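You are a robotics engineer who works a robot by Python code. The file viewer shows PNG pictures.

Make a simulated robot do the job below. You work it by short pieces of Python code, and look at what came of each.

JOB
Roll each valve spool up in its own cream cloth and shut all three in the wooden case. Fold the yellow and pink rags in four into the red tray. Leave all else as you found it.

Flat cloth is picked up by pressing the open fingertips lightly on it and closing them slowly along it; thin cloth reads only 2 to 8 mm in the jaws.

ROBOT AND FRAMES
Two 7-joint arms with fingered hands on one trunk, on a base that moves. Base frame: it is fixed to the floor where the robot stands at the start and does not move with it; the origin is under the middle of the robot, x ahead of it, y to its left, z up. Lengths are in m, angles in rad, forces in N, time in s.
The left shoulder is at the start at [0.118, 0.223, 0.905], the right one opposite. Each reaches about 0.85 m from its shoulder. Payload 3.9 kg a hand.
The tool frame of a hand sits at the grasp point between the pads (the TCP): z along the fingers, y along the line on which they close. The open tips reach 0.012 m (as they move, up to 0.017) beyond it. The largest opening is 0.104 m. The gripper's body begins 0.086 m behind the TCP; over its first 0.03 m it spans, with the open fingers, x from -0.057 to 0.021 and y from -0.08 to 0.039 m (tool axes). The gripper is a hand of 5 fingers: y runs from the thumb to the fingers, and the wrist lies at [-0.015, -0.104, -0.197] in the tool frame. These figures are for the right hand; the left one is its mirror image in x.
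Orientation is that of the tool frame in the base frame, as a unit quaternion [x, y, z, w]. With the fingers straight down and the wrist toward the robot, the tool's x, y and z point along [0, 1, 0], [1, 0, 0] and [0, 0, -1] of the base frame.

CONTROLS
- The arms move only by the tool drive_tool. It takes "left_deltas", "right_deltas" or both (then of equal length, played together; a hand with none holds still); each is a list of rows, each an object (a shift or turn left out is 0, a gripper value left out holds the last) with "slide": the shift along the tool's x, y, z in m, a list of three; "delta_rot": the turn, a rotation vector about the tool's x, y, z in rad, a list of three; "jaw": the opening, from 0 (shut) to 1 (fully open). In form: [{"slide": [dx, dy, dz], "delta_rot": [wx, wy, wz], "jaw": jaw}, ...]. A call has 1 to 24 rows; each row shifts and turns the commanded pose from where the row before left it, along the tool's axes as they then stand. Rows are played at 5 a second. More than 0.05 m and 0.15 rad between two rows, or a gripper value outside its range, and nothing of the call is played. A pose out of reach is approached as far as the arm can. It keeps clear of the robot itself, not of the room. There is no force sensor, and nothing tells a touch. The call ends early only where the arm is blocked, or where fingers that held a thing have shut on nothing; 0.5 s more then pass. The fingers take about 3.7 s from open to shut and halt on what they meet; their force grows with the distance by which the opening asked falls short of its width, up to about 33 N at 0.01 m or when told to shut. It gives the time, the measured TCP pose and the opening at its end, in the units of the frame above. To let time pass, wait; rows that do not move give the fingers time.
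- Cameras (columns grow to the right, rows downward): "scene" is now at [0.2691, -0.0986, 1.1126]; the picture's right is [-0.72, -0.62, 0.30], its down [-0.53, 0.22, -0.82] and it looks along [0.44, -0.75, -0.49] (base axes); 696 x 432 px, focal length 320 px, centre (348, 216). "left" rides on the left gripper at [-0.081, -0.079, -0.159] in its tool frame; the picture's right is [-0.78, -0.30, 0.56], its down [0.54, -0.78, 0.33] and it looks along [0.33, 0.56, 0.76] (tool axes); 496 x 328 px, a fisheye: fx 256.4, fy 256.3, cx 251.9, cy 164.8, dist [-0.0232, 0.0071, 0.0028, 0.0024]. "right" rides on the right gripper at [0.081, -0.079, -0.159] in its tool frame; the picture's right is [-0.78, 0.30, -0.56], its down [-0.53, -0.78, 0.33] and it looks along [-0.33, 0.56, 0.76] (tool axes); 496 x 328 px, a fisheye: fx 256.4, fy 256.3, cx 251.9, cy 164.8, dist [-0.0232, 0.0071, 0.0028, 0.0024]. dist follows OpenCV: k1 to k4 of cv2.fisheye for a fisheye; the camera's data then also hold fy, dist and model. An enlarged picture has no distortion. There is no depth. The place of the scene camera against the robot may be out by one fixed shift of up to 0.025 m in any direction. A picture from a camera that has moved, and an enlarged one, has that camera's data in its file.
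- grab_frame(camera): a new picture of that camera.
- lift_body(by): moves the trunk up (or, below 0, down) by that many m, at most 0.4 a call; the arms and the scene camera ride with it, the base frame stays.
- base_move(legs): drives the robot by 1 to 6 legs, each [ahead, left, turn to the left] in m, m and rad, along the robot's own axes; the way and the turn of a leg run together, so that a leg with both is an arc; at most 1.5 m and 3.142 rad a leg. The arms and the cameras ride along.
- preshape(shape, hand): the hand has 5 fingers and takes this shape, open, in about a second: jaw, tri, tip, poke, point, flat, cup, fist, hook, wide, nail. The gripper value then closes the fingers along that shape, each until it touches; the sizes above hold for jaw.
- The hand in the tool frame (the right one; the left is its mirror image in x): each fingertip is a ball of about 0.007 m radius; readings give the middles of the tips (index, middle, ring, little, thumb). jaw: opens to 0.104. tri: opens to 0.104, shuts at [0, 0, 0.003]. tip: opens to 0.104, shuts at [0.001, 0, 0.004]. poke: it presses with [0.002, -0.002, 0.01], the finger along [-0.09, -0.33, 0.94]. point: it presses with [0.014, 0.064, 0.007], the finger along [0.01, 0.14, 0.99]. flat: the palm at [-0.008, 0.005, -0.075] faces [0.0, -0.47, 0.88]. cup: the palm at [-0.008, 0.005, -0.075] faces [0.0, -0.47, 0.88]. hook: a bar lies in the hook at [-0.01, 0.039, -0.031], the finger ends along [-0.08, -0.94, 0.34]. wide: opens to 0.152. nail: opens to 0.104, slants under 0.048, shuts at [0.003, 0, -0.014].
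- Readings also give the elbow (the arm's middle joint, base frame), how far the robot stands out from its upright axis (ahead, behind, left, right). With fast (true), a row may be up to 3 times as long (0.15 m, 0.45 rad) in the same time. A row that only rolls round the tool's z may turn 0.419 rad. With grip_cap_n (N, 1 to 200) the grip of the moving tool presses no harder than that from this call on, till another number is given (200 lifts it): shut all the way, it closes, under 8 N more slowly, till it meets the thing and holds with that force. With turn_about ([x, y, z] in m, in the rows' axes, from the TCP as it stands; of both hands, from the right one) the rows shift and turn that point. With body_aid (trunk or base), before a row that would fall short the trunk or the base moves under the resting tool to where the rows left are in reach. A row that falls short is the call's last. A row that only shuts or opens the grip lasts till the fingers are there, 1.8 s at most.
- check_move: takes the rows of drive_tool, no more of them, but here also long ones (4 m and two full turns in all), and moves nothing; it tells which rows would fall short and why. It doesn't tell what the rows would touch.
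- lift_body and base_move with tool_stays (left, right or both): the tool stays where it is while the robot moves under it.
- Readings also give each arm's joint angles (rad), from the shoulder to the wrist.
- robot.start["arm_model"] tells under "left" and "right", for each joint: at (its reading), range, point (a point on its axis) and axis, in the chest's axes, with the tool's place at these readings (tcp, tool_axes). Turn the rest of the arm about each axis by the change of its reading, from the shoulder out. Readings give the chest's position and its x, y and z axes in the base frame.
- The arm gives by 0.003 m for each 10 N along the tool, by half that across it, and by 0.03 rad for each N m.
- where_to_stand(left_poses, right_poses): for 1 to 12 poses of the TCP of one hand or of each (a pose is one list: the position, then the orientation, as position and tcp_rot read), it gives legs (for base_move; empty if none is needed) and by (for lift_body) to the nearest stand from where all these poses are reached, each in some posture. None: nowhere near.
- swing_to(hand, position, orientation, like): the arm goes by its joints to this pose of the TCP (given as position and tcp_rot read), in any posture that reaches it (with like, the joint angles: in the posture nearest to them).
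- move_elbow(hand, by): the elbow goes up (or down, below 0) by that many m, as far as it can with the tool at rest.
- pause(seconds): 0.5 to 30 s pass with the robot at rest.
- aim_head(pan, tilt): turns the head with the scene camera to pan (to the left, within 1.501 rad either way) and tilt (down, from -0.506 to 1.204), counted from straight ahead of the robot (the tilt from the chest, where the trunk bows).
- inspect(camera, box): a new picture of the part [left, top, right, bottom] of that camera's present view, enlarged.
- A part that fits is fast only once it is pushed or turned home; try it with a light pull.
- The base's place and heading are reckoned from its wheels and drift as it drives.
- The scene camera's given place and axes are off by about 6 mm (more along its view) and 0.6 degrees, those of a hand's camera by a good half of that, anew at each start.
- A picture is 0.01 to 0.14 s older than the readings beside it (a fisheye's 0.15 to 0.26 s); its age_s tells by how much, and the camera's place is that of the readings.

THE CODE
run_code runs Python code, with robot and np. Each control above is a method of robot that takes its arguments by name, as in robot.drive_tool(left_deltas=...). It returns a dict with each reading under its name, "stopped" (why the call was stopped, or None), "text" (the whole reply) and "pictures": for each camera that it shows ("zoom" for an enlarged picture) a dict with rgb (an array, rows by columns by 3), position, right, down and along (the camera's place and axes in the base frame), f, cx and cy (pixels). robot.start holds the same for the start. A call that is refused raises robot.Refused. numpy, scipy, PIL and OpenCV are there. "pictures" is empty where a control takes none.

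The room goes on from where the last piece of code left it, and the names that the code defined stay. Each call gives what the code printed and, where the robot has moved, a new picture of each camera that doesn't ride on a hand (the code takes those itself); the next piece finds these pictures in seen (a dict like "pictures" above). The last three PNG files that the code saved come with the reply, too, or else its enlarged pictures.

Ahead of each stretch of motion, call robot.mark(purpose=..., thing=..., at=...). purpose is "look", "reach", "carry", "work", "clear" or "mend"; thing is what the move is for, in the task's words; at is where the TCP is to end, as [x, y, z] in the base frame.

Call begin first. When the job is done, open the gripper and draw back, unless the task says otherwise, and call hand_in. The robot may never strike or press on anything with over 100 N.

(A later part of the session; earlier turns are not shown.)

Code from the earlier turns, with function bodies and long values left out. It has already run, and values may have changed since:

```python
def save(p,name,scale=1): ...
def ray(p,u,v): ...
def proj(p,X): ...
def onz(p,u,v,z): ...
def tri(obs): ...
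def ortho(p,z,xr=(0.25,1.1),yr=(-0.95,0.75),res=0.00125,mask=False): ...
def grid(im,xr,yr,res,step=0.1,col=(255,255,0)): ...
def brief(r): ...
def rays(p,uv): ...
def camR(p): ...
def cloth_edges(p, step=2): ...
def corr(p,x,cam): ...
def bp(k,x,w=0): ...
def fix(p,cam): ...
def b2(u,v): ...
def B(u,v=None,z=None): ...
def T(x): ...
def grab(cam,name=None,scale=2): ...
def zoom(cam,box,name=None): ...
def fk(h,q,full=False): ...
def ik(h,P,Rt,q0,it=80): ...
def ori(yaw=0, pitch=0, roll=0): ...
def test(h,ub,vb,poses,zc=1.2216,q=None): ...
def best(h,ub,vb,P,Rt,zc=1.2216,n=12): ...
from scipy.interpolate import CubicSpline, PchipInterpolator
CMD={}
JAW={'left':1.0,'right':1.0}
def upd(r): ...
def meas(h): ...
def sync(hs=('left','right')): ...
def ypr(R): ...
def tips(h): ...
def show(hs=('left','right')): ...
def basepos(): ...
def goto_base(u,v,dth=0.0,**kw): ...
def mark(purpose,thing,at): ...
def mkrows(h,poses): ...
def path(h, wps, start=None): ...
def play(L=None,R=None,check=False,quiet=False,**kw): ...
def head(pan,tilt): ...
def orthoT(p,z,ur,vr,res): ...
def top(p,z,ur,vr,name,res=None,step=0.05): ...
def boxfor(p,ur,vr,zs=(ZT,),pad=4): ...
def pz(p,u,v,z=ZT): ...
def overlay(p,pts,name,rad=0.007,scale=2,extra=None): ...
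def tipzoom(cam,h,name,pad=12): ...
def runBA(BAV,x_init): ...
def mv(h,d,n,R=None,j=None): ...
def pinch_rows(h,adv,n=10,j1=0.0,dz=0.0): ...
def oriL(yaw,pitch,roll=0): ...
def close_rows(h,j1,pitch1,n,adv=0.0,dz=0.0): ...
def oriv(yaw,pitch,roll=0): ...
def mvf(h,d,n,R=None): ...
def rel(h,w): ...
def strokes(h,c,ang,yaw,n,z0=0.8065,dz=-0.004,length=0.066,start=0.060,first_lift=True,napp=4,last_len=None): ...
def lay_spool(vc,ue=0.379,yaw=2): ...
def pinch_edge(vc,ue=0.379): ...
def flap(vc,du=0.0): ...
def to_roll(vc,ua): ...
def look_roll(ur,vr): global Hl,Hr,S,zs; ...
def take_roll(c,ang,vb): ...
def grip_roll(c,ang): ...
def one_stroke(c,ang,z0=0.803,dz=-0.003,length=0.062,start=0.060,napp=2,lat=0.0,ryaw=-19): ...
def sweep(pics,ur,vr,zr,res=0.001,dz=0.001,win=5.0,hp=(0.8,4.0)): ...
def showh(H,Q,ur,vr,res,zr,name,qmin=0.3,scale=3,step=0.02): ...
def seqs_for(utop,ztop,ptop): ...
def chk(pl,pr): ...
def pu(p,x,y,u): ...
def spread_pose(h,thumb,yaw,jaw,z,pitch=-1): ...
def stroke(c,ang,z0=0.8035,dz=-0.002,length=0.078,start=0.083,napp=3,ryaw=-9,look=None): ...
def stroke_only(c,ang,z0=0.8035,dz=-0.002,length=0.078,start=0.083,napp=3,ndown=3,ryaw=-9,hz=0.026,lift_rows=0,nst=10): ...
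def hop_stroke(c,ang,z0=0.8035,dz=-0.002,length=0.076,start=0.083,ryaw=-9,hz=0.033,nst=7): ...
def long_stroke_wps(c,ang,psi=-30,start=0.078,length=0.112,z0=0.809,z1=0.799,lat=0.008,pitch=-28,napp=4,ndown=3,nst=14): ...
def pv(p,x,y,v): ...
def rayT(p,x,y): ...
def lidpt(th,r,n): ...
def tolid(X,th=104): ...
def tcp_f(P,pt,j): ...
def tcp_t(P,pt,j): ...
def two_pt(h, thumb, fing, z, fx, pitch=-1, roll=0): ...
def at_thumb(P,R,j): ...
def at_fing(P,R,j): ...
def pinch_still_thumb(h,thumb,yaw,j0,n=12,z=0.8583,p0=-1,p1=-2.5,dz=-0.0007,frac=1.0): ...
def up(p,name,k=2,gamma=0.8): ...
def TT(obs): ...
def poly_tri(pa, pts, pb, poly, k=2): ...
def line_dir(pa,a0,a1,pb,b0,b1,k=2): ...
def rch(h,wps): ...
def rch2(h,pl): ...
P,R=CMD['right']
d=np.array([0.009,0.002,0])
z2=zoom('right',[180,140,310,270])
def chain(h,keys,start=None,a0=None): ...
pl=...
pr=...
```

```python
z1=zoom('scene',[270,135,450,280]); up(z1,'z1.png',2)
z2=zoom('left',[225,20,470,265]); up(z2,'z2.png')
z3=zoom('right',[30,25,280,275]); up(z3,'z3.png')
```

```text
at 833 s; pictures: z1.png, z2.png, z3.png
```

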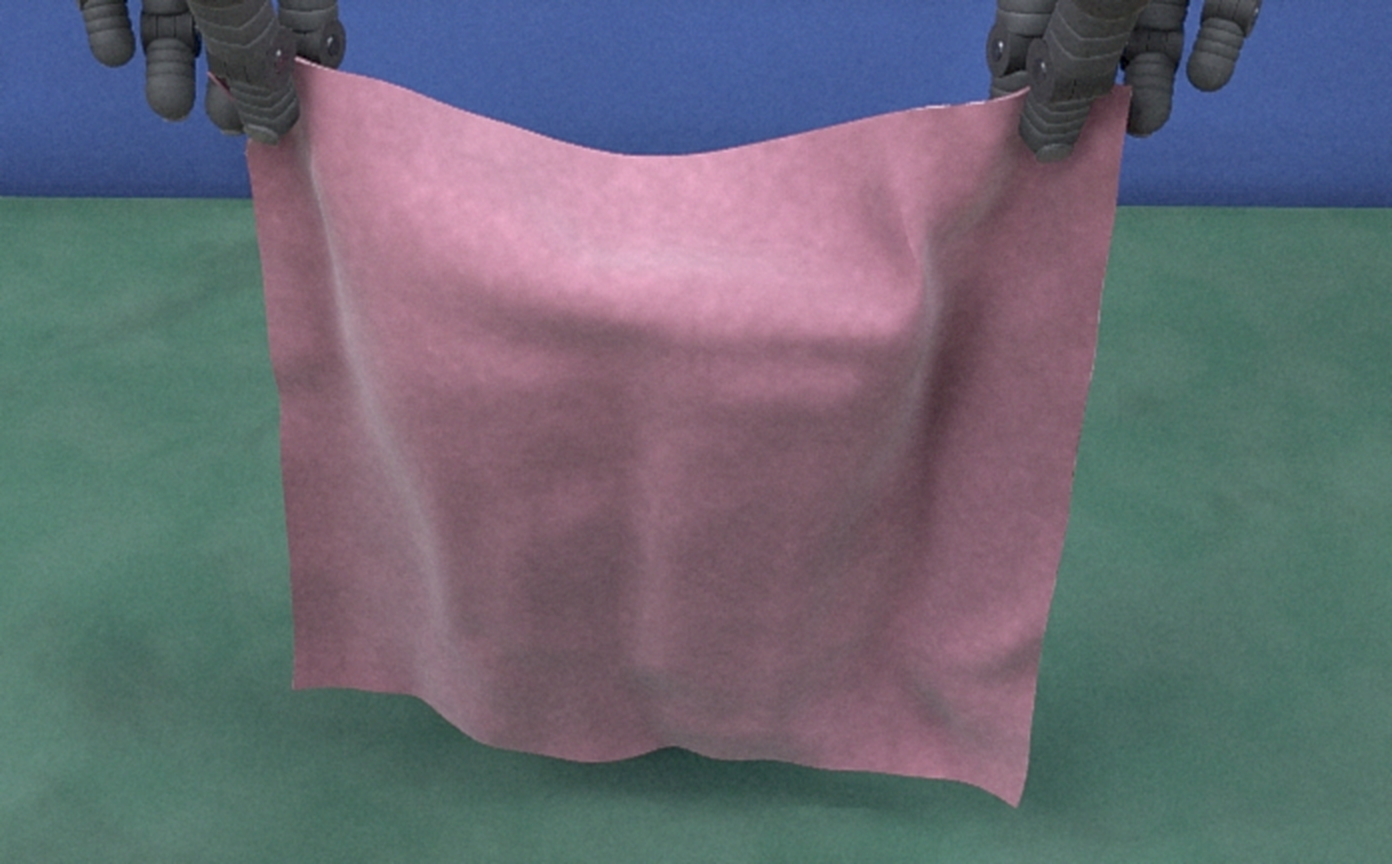

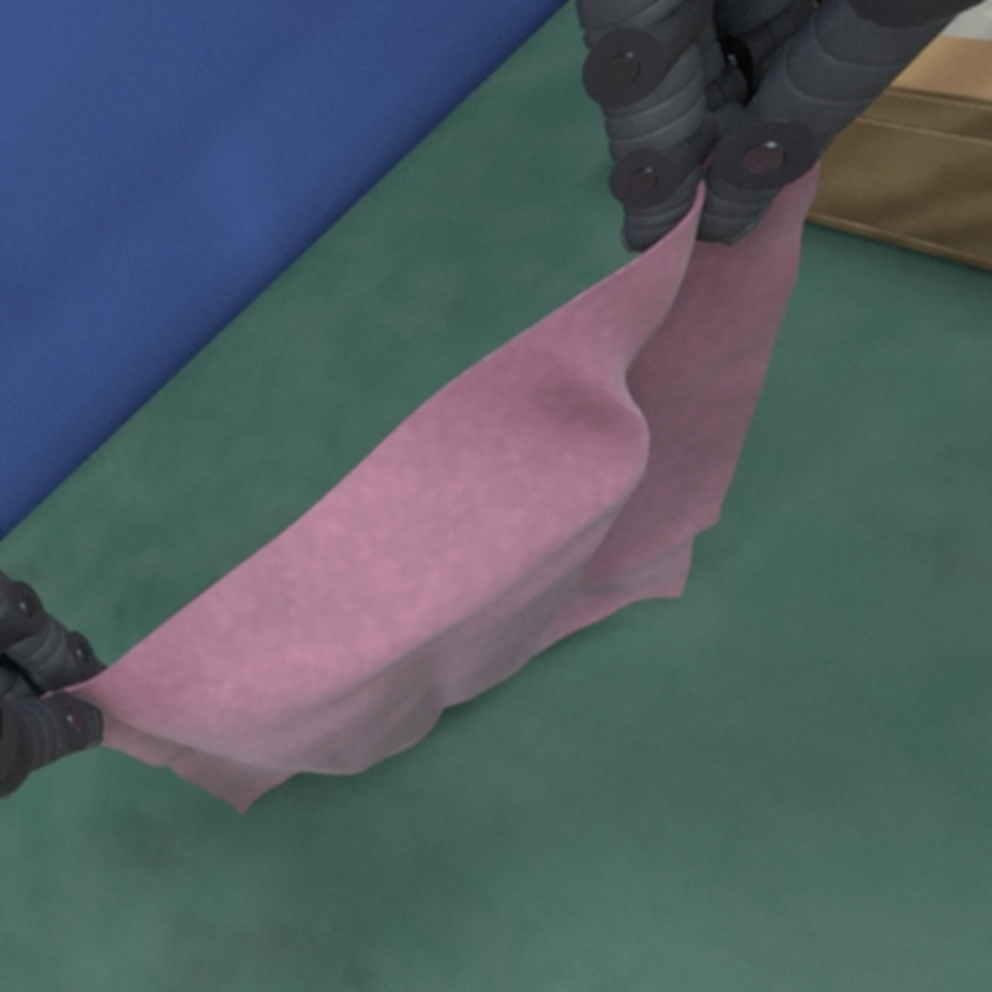

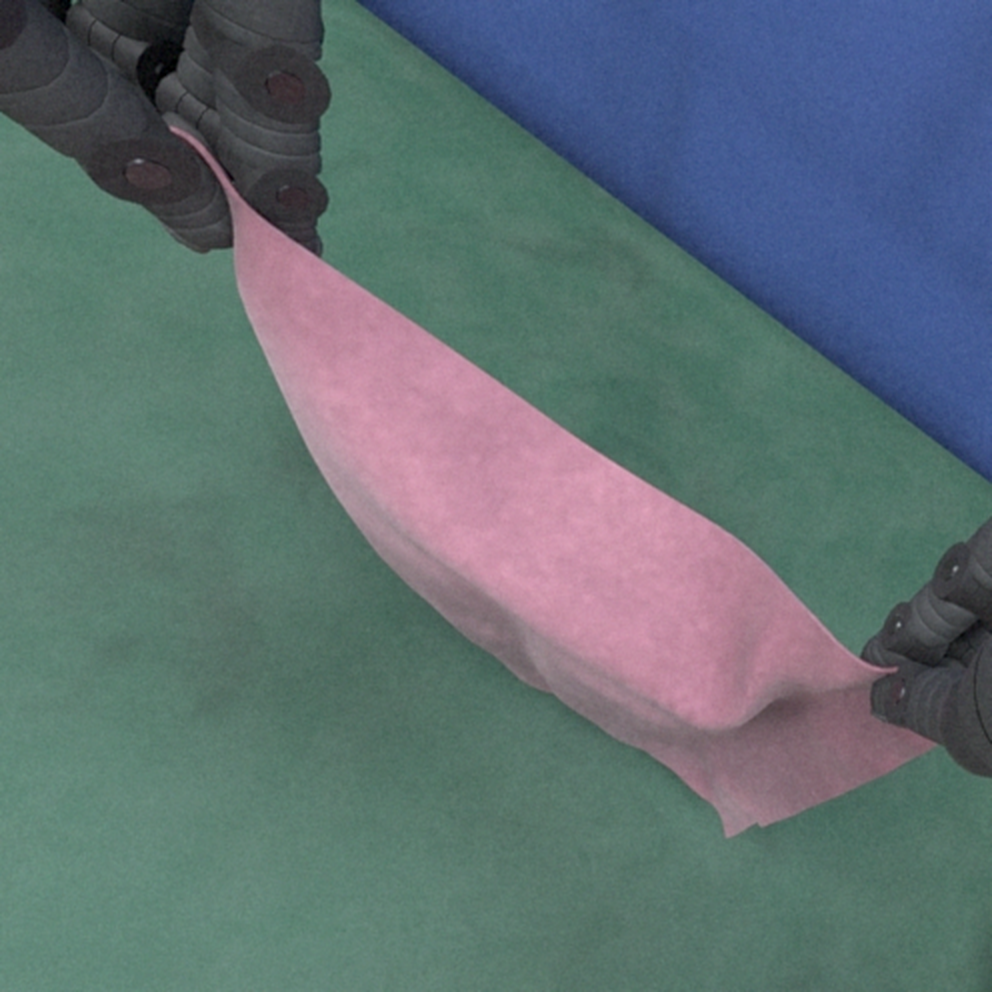

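```python
print('C',TT([(z1,293/2,689/2),(z2,243/2,814/2)]))
print('B',TT([(z1,1018/2,808/2),(z2,682/2,597/2),(z3,727/2,838/2)]))
print('top hem'); H=poly_tri(z1,[(300,58),(400,85),(500,122),(600,152),(700,153),(800,133),(900,112),(1000,98),(1028,88)],z3,[(215,165),(237,197),(320,258),(420,328),(520,398),(620,468),(720,528),(750,552),(830,632),(865,662),(897,671)])
print(np.linalg.norm(np.diff(H,axis=0),axis=1).sum())
print('bottom'); poly_tri(z1,[(410,695),(490,745),(590,762),(675,747),(760,760),(950,779)],z2,[(243,814),(295,773),(355,773),(420,742),(442,708),(525,663),(580,630),(640,598),(682,597)])
print('A tip',np.round(pu(z1,1130/2,86/2,0.66),3),'D tip',np.round(pu(z1,208/2,73/2,0.655),3))
print(tips('left')[4],tips('right')[4])
```

```text
C (array([0.686, 0.097, 0.887]), [0.0001, 0.0001])
B (array([ 0.644, -0.161,  0.878]), [0.0005, 0.0012, 0.0007])
top hem
(300, 58) [0.666 0.061 1.156] [0.0, 0.0] [235. 195.]
(400, 85) [0.67  0.036 1.146] [0.0001, 0.0001] [366. 290.]
(500, 122) [0.679 0.011 1.13 ] [0.0001, 0.0001] [489. 376.]
(600, 152) [ 0.686 -0.016  1.116] [0.0001, 0.0001] [589. 446.]
(700, 153) [ 0.687 -0.045  1.116] [0.0001, 0.0001] [669. 497.]
(800, 133) [ 0.682 -0.072  1.126] [0.0, 0.0] [740. 544.]
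(900, 112) [ 0.669 -0.097  1.141] [0.0001, 0.0001] [801. 603.]
(1000, 98) [ 0.66  -0.121  1.151] [0.0, 0.0] [870. 663.]
(1028, 88) [ 0.662 -0.128  1.153] [0.0, 0.0] [895. 671.]
0.21485232272797805
bottom
(410, 695) [0.687 0.055 0.884] [0.0001, 0.0001] [298. 773.]
(490, 745) [0.668 0.025 0.879] [0.0002, 0.0002] [360. 771.]
(590, 762) [ 0.661 -0.012  0.879] [0.0002, 0.0002] [420. 742.]
(675, 747) [ 0.668 -0.042  0.881] [0.0001, 0.0001] [455. 701.]
(760, 760) [ 0.664 -0.073  0.879] [0.0002, 0.0002] [506. 673.]
(950, 779) [ 0.656 -0.139  0.88 ] [0.0002, 0.0002] [623. 607.]
A tip [ 0.66  -0.154  1.155] D tip [0.655 0.083 1.158]
[0.6605 0.0705 1.1401] [ 0.6557 -0.1356  1.143 ]
at 833 s; pictures: none, as the robot has not moved
```

```python
VL,VR=0.080,-0.145
def two(keys):
    pl=path('left',[((u,VL,z),oriv(-6,p,-2),j,n) for u,z,p,j,n in keys]); pr=path('right',[((u,VR,z),oriv(4,p,3),j,n) for u,z,p,j,n in keys]); return pl,pr
mark('work','pink rag: lay its lower half on the table',(0.485,VL,0.99))
pl,pr=two([(0.665,1.132,0,0,5),(0.625,1.106,-3,0,4),(0.555,1.05,-3,0,5),(0.485,0.99,0,0,6)])
if chk(pl,pr): play(L=pl,R=pr)
S=grab('scene','s.png'); pL=grab('left','l.png'); pR=grab('right','r.png')
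```

```text
every row is in reach
left P [0.4885 0.0873 0.9868] ypr [-8.2 -0.4 -1.9] gap 0.0 dev [ 3.5  7.3 -3.2] [ 0.1 -0.4 -2.2] q [1.993, 0.721, -2.18, 2.4, 0.813, -1.122, 1.778] elbow [0.37 0.4  1.31]
right P [ 0.4847 -0.1453  0.9909] ypr [3.9 0.1 2.7] gap 0.0 dev [-0.3 -0.3  0.9] [-0.3  0.1 -0.1] q [0.976, 0.731, -1.066, 2.417, 0.667, -1.765, 1.292] elbow [ 0.35 -0.46  1.08]
t 838.4 stopped None
at 840 s; pictures: scene, s.png, l.png, r.png
```

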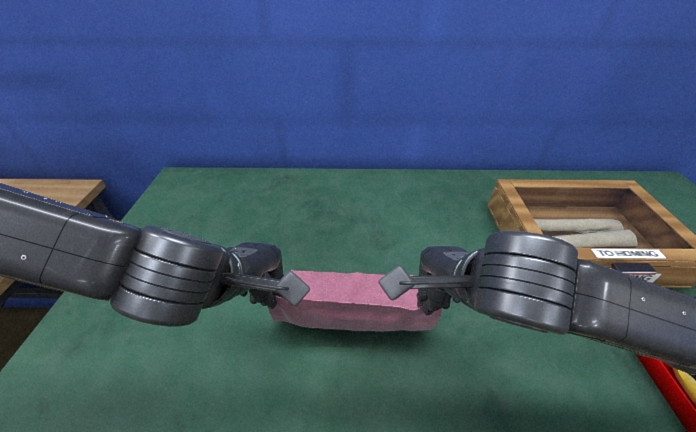

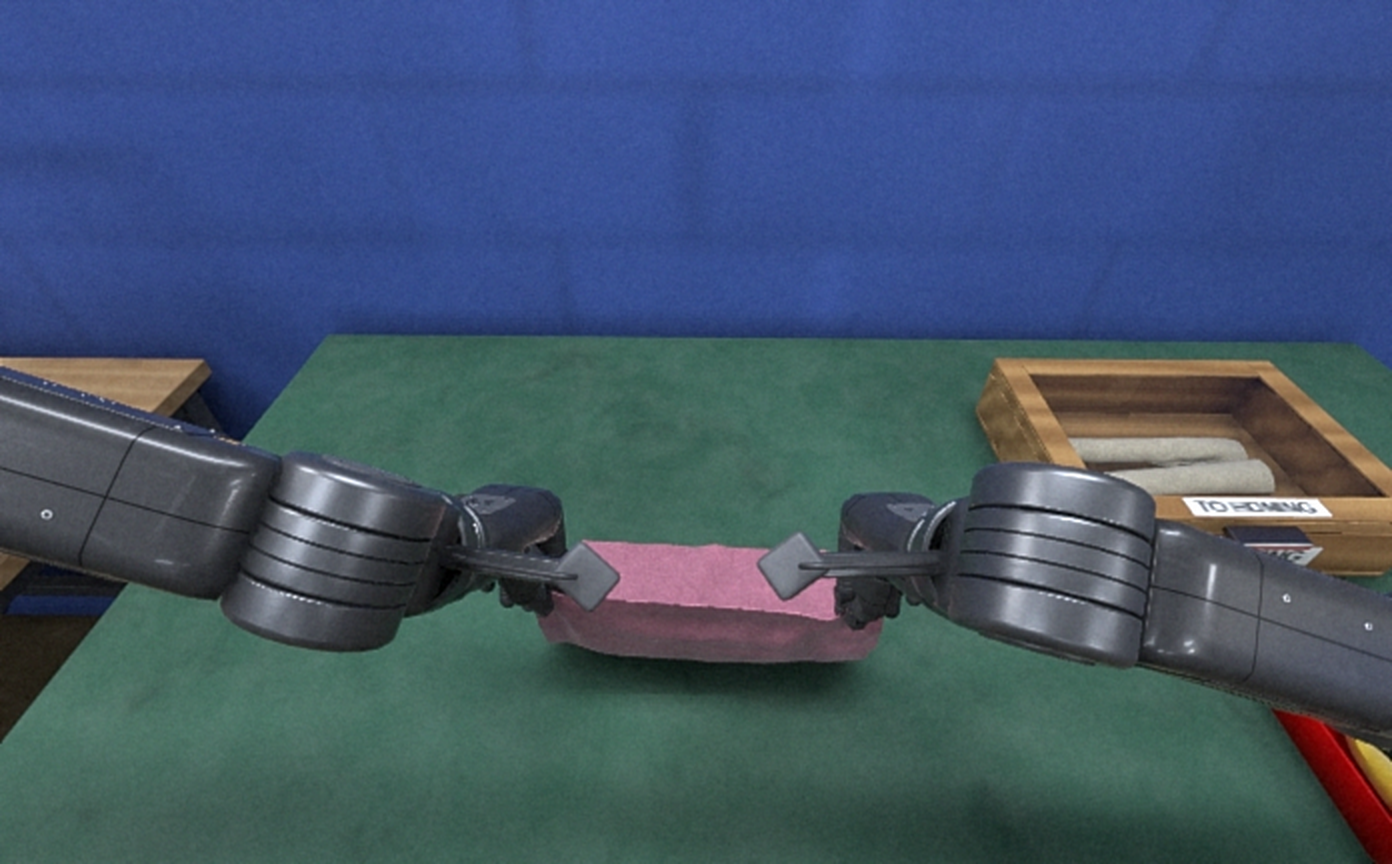

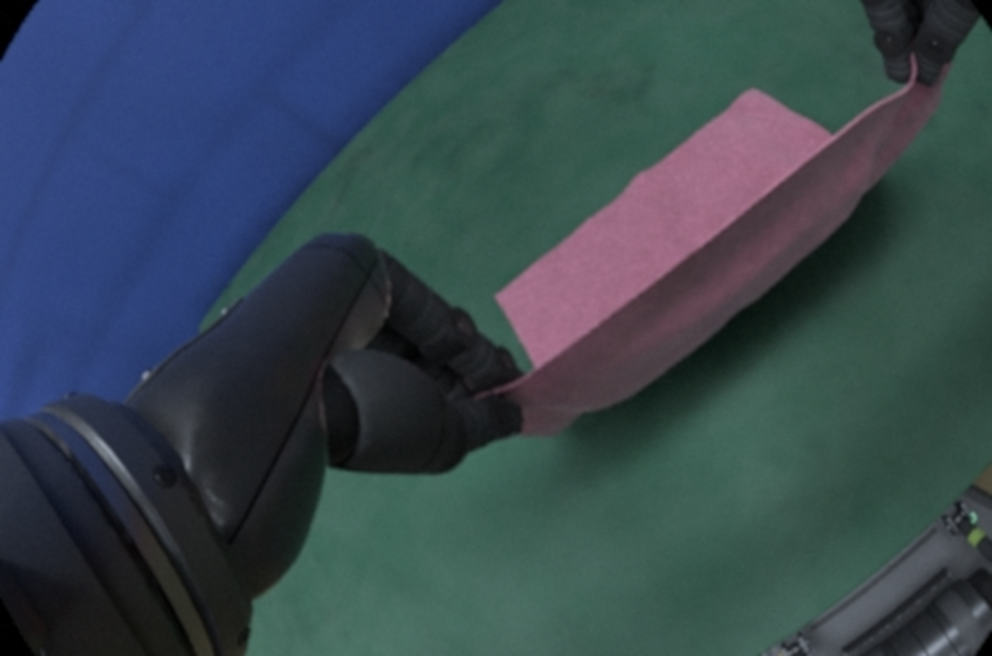

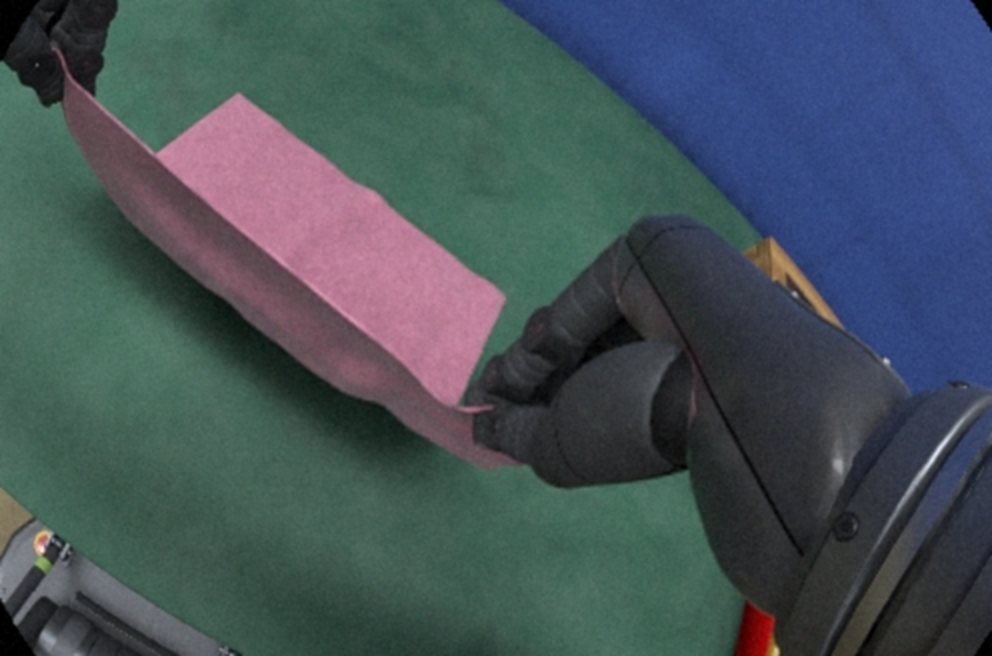

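```python
print('C',TT([(pL,496/2,296/2),(pR,238/2,93/2)]),np.round(pz(pL,496/2,296/2,0.854),3),np.round(pz(pR,238/2,93/2,0.854),3))
print('B',TT([(pL,753/2,88/2),(pR,506/2,298/2)]),np.round(pz(pL,753/2,88/2,0.854),3),np.round(pz(pR,506/2,298/2,0.854),3))
z2=zoom('right',[205,170,285,245]); up(z2,'z2.png')
z3=zoom('left',[215,160,295,235]); up(z3,'z3.png')
z1=zoom('left',[425,5,490,65]); up(z1,'z1.png',1)
```

```text
C (array([0.658, 0.1  , 0.854]), [0.0008, 0.0008]) [0.656 0.1   0.854] [0.658 0.101 0.854]
B (array([ 0.653, -0.171,  0.849]), [0.0006, 0.0006]) [ 0.648 -0.168  0.854] [ 0.65  -0.17   0.854]
at 844 s; pictures: z2.png, z3.png, z1.png
```

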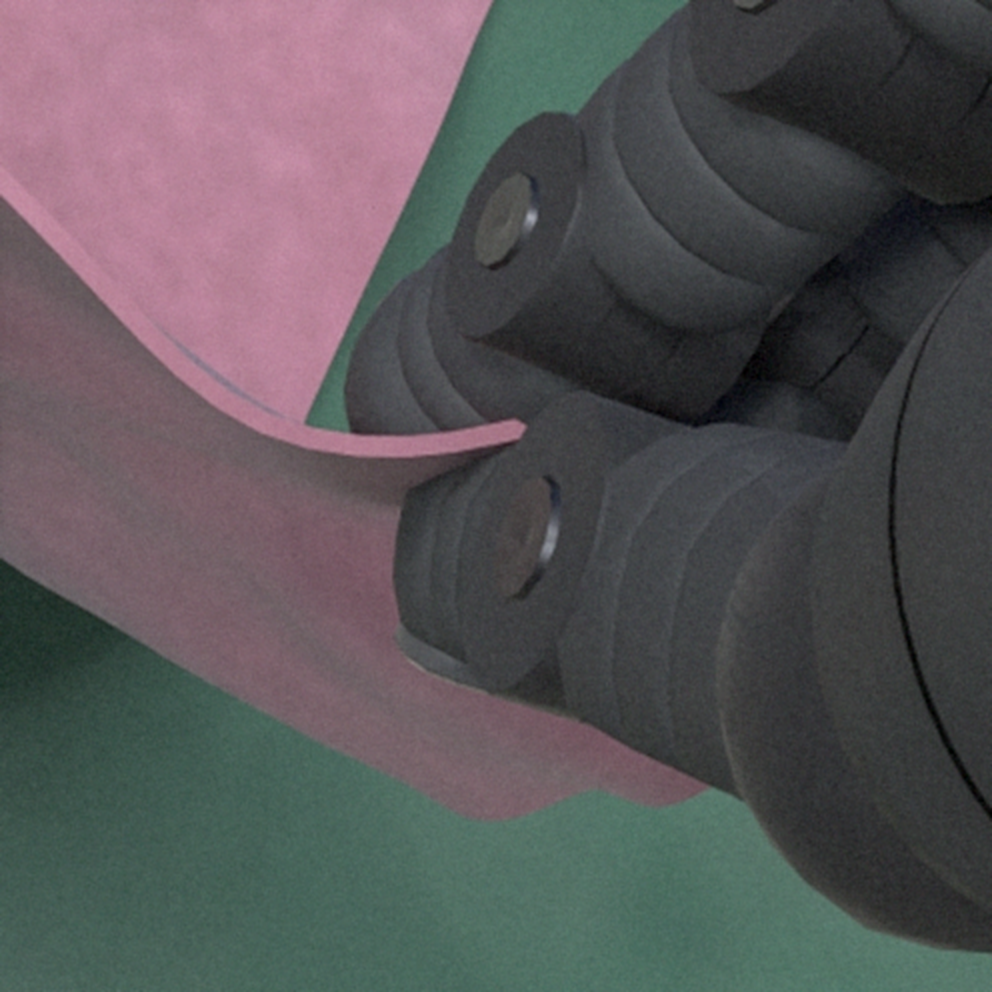

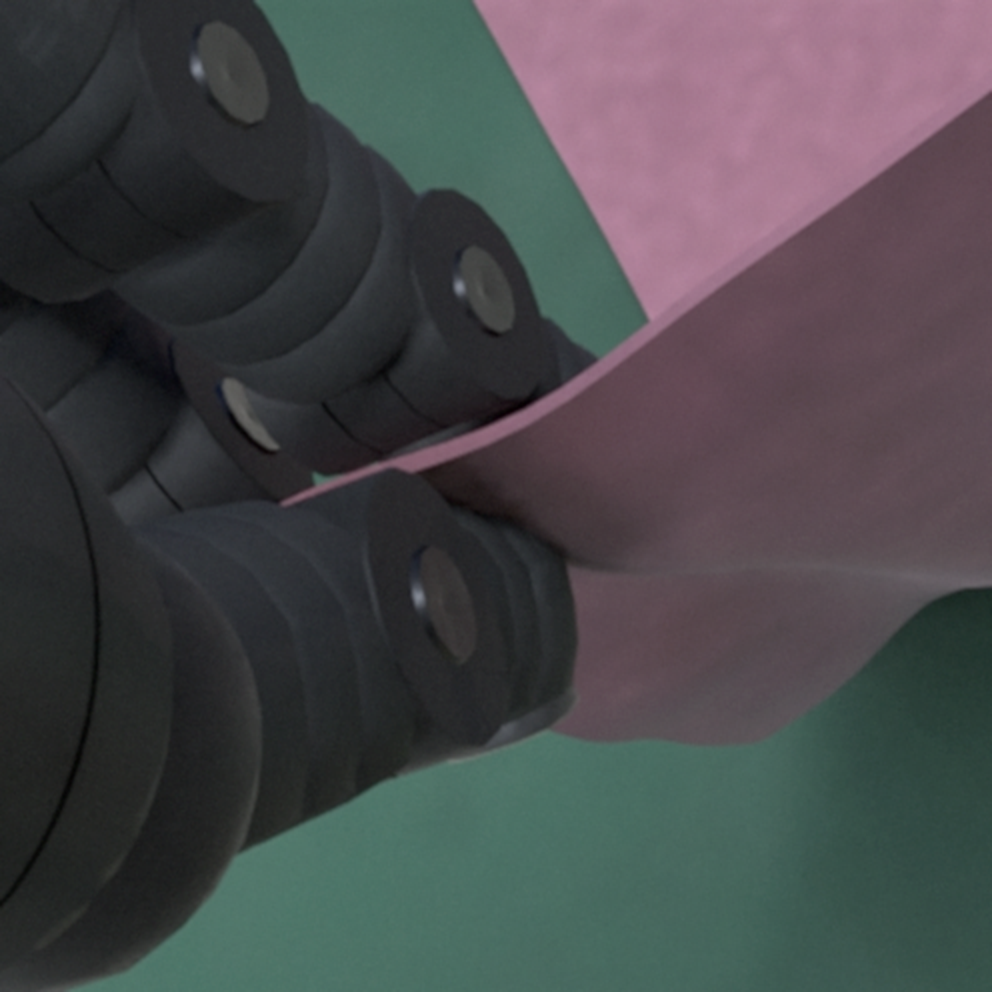

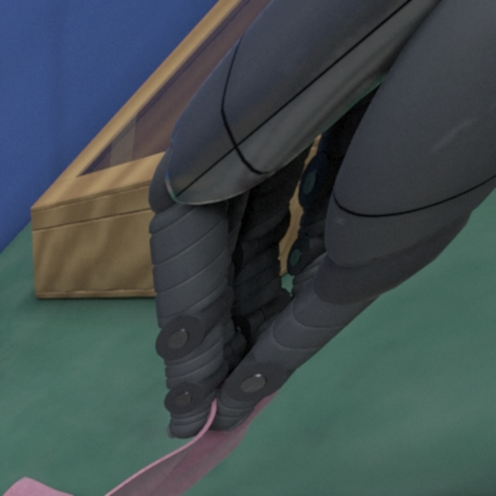

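```python
def two(keys):
    pl=path('left',[((u+du,vl,z),oriv(-6,p,-2),j,n) for u,du,vl,vr,z,p,j,n in keys]); pr=path('right',[((u-du,vr,z),oriv(4,p,3),j,n) for u,du,vl,vr,z,p,j,n in keys]); return pl,pr
mark('work','pink rag: first fold',(0.638,0.080,0.873))
pl,pr=two([(0.53,0.0,0.076,-0.146,0.972,10,0,5),(0.58,0.001,0.077,-0.147,0.944,22,0,4),(0.618,0.002,0.078,-0.147,0.90,30,0,4),(0.635,0.002,0.079,-0.147,0.874,30,0,4)])
if chk(pl,pr): play(L=pl,R=pr)
S=grab('scene'); zs=zoom('scene',boxfor(S,(0.48,0.70),(-0.2,0.14))); up(zs,'zs.png')
pL=grab('left','l.png'); pR=grab('right','r.png')
```

```text
every row is in reach
left P [0.6413 0.0796 0.8723] ypr [-8.9 29.1 -5.2] gap 0.0 dev [ 4.3  0.6 -1.7] [ 0.2 -0.8 -2.1] q [1.632, 0.361, -2.101, 1.234, 1.768, -0.951, 0.707] elbow [0.44 0.29 1.23]
right P [ 0.6331 -0.1464  0.8751] ypr [ 4.9 29.7  5.6] gap 0.0 dev [0.1 0.6 1.1] [ 0.2 -0.2  0.2] q [1.059, 0.419, -1.075, 1.304, 1.021, -1.525, 0.709] elbow [ 0.4  -0.37  1.08]
t 848.3 stopped None
at 849 s; pictures: scene, zs.png, l.png, r.png
```

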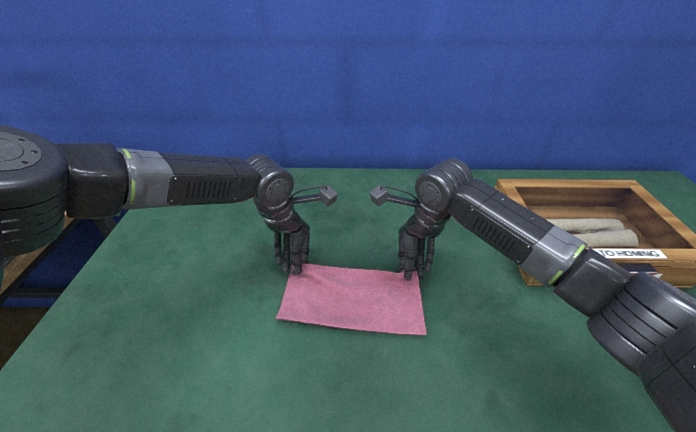

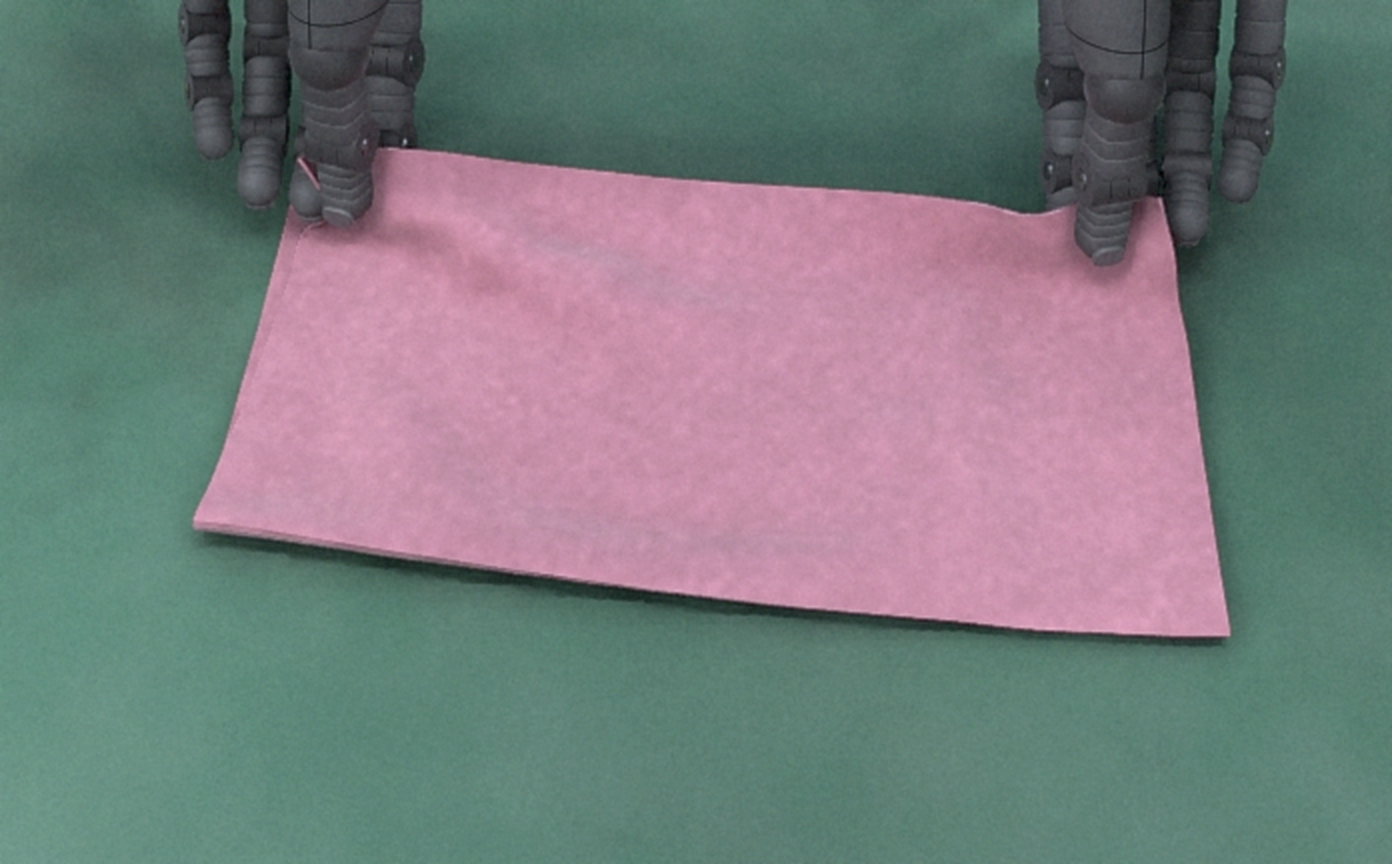

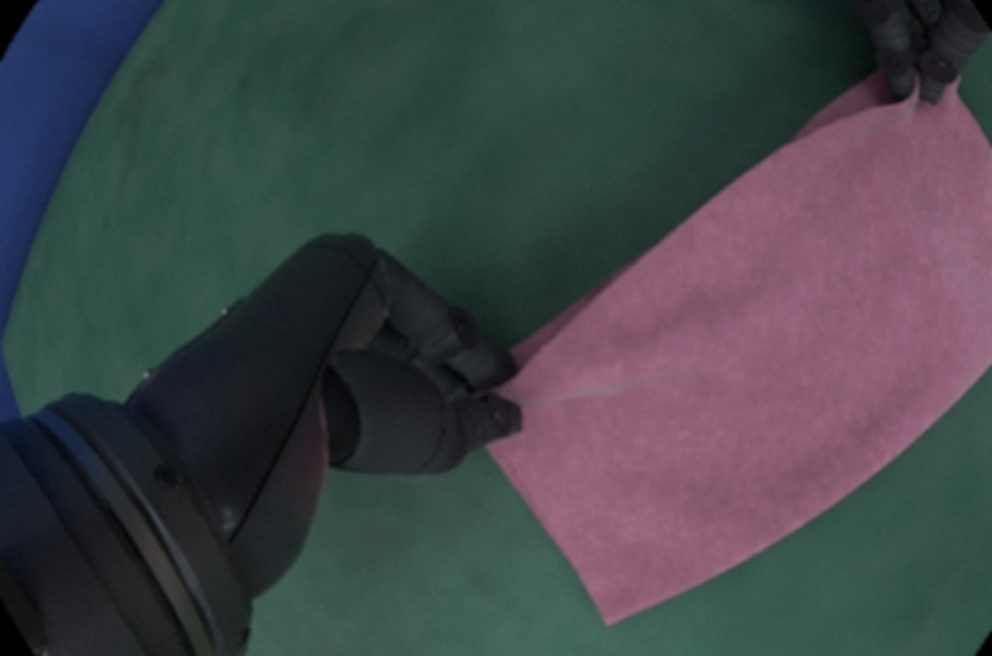

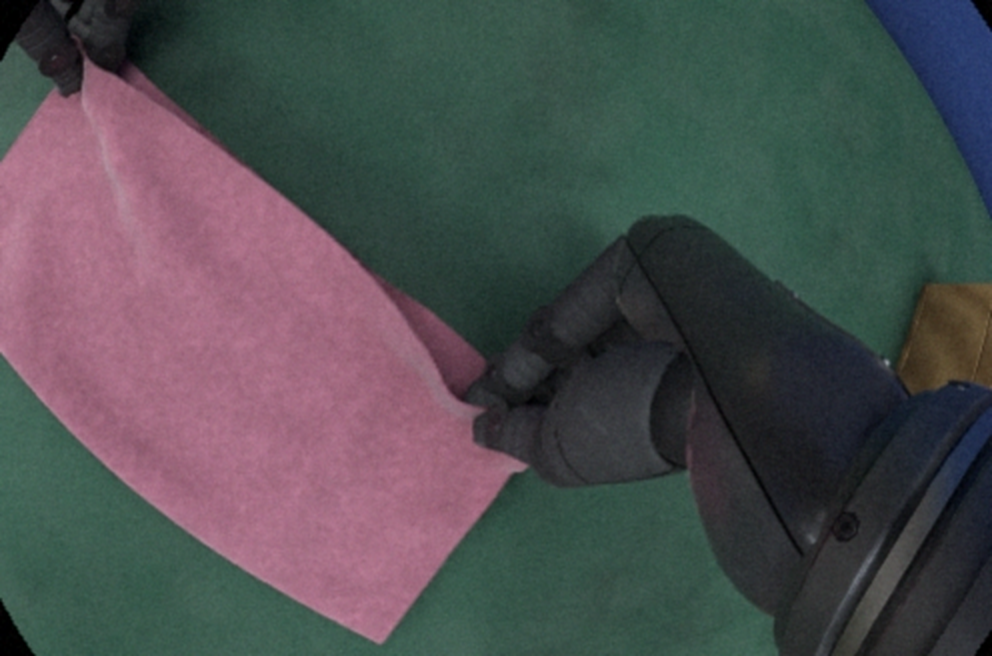

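```python
print('fold L',TT([(zs,194/2,522/2),(pL,608/2,625/2)]),'fold R',TT([(zs,1229/2,636/2),(pR,380/2,644/2)]))
print('low hem R',[np.round(pz(pR,x/2,y/2,0.854),3) for x,y in ((487,361),(400,292),(135,66))])
print('low hem L',[np.round(pz(pL,x/2,y/2,0.854),3) for x,y in ((512,348),(620,270),(878,70))])
print('top hem',[np.round(pz(zs,x/2,y/2,0.862),3) for x,y in ((600,172),(700,181),(800,187))])
```

```text
fold L (array([0.539, 0.108, 0.861]), [0.0002, 0.0002]) fold R (array([ 0.515, -0.17 ,  0.855]), [0.0004, 0.0004])
low hem R [array([ 0.652, -0.136,  0.854]), array([ 0.655, -0.091,  0.854]), array([0.665, 0.067, 0.854])]
low hem L [array([0.664, 0.065, 0.854]), array([0.659, 0.01 , 0.854]), array([ 0.65 , -0.144,  0.854])]
top hem [array([0.662, 0.004, 0.862]), array([ 0.659, -0.028,  0.862]), array([ 0.657, -0.059,  0.862])]
at 849 s; pictures: none, as the robot has not moved
```

```python
mark('clear','pink rag after its first fold',(0.55,0.28,1.0))
PL,RL=CMD['left']; PR,RR=CMD['right']
pl=path('left',[(PL+[0.002,0,0.004],RL,0.22,5),(PL+[0.018,0.004,0.022],RL,0.28,4),(PL+[0.02,0.04,0.07],oriv(-8,22),0.3,4),((0.56,0.27,1.0),ori(-15,10),0.3,11)])
pr=path('right',[(PR+[0.002,0,0.003],RR,0.22,5),(PR+[0.018,-0.004,0.021],RR,0.28,4),(PR+[0.015,0.0,0.06],oriv(20,22),0.35,4),((0.60,-0.10,0.945),ori(78,2),0.5,11)])
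print([max(np.linalg.norm(r['delta_rot']) for r in mkrows(h,p)) for h,p in (('left',pl),('right',pr))])
if chk(pl,pr): play(L=pl,R=pr)
S=grab('scene'); zs=zoom('scene',boxfor(S,(0.48,0.72),(-0.2,0.14))); up(zs,'zs.png')
top(zs,0.857,(0.48,0.72),(-0.22,0.15),'top.png',step=0.02)
pR=grab('right','r.png')
```

```text
[np.float64(0.050473913542606684), np.float64(0.12929461711720586)]
every row is in reach
left P [0.5699 0.2735 0.9979] ypr [-17.1   9.4  -0.1] gap 0.0319 dev [ 9.9  3.5 -2.1] [-0.2 -0.5 -2.1] q [2.0, 1.159, -2.124, 1.929, 1.435, -0.923, 0.508] elbow [0.27 0.49 1.27]
right P [ 0.6001 -0.1001  0.9464] ypr [77.8  1.9 -0.1] gap 0.0505 dev [ 0.1 -0.1  1.4] [ 0.  -0.1 -0.2] q [1.025, 0.548, -0.981, 1.6, 1.384, -1.288, -0.508] elbow [ 0.39 -0.41  1.08]
t 855.3 stopped None
at 855 s; pictures: scene, zs.png, top.png, r.png
```

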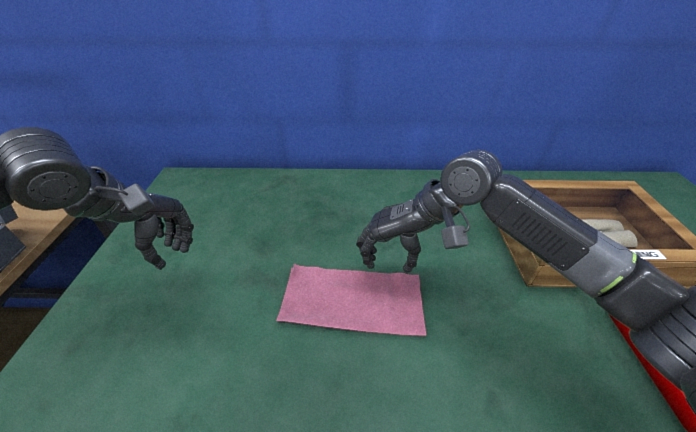

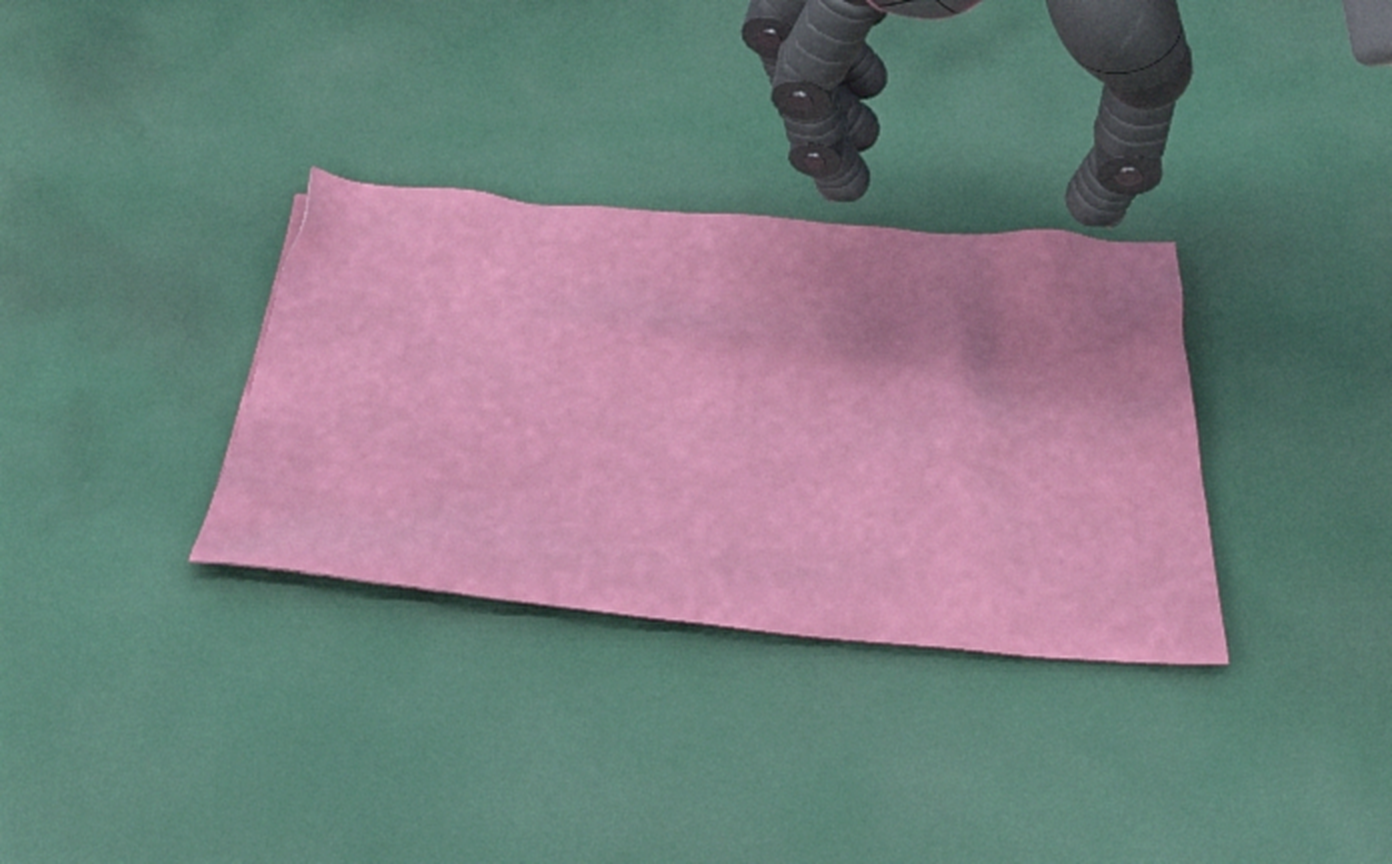

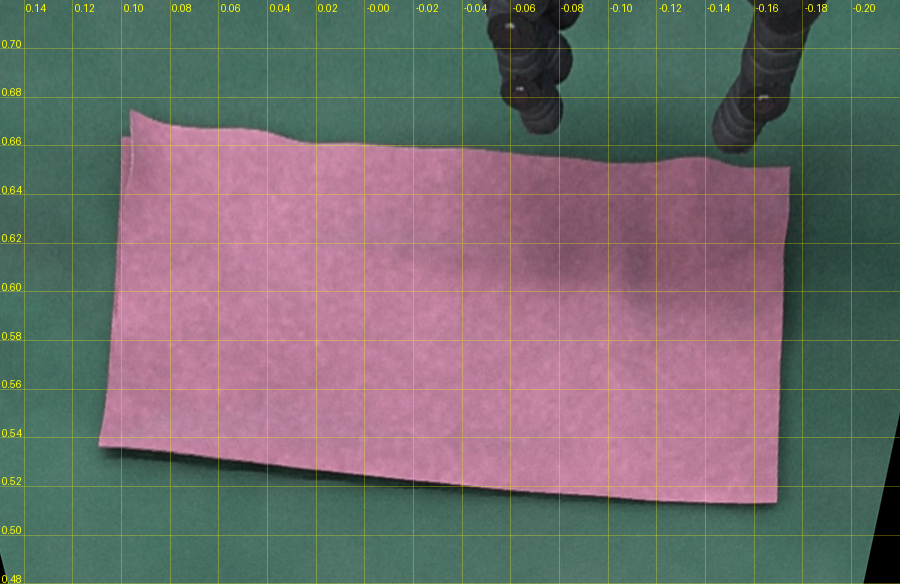

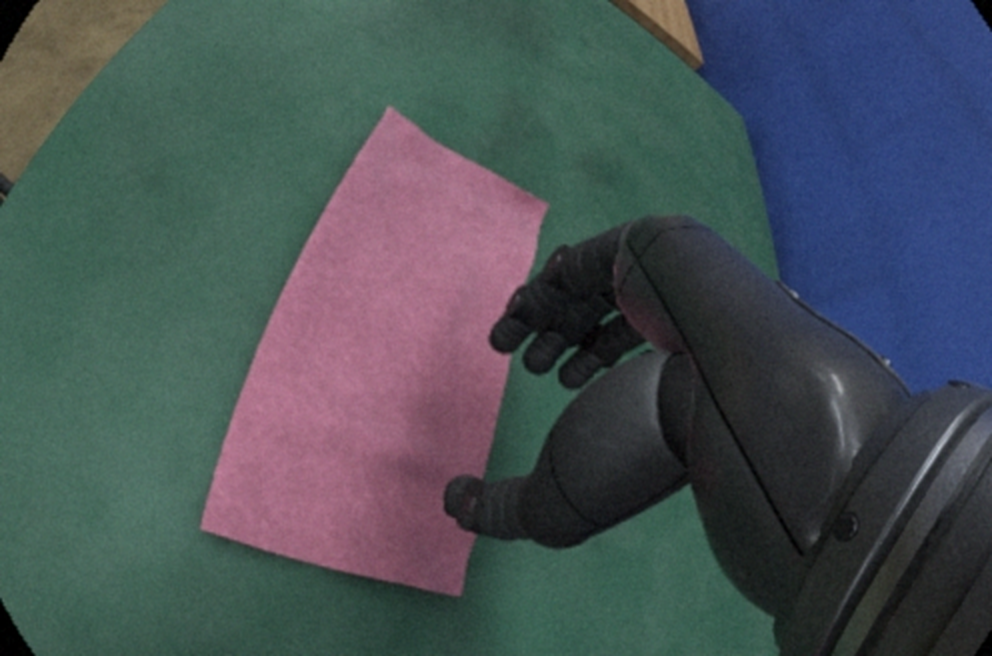

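```python
G=np.array([0.585,-0.037,0.8592]); Rg=ori(86.5,-1.5)
mark('reach','middle of the doubled pink rag',G)
play(R=path('right',[((0.586,-0.04,0.89),Rg,0.52,7),(G,Rg,0.52,5)]))
play(R=close_rows('right',0.22,-3,9),grip_cap_n=20)
zs=zoom('scene',boxfor(S,(0.48,0.72),(-0.2,0.14))); up(zs,'zs.png')
pR=grab('right','r.png')
```

```text
right P [ 0.5856 -0.0374  0.8629] ypr [86.3 -1.1 -0. ] gap 0.0539 dev [ 0.6 -0.4  3.7] [-0.4 -0.  -0.2] q [0.922, 0.405, -1.066, 1.452, 1.363, -1.145, -0.714] elbow [ 0.38 -0.37  1.04]
t 858.1 stopped None
right P [ 0.585  -0.0377  0.8608] ypr [86.3 -3.  -0.1] gap 0.0194 dev [ 0.  -0.7  1.6] [-0.  -0.1 -0.2] q [0.901, 0.415, -1.051, 1.456, 1.384, -1.122, -0.742] elbow [ 0.38 -0.37  1.04]
t 860.4 stopped None
at 861 s; pictures: scene, zs.png, r.png
```

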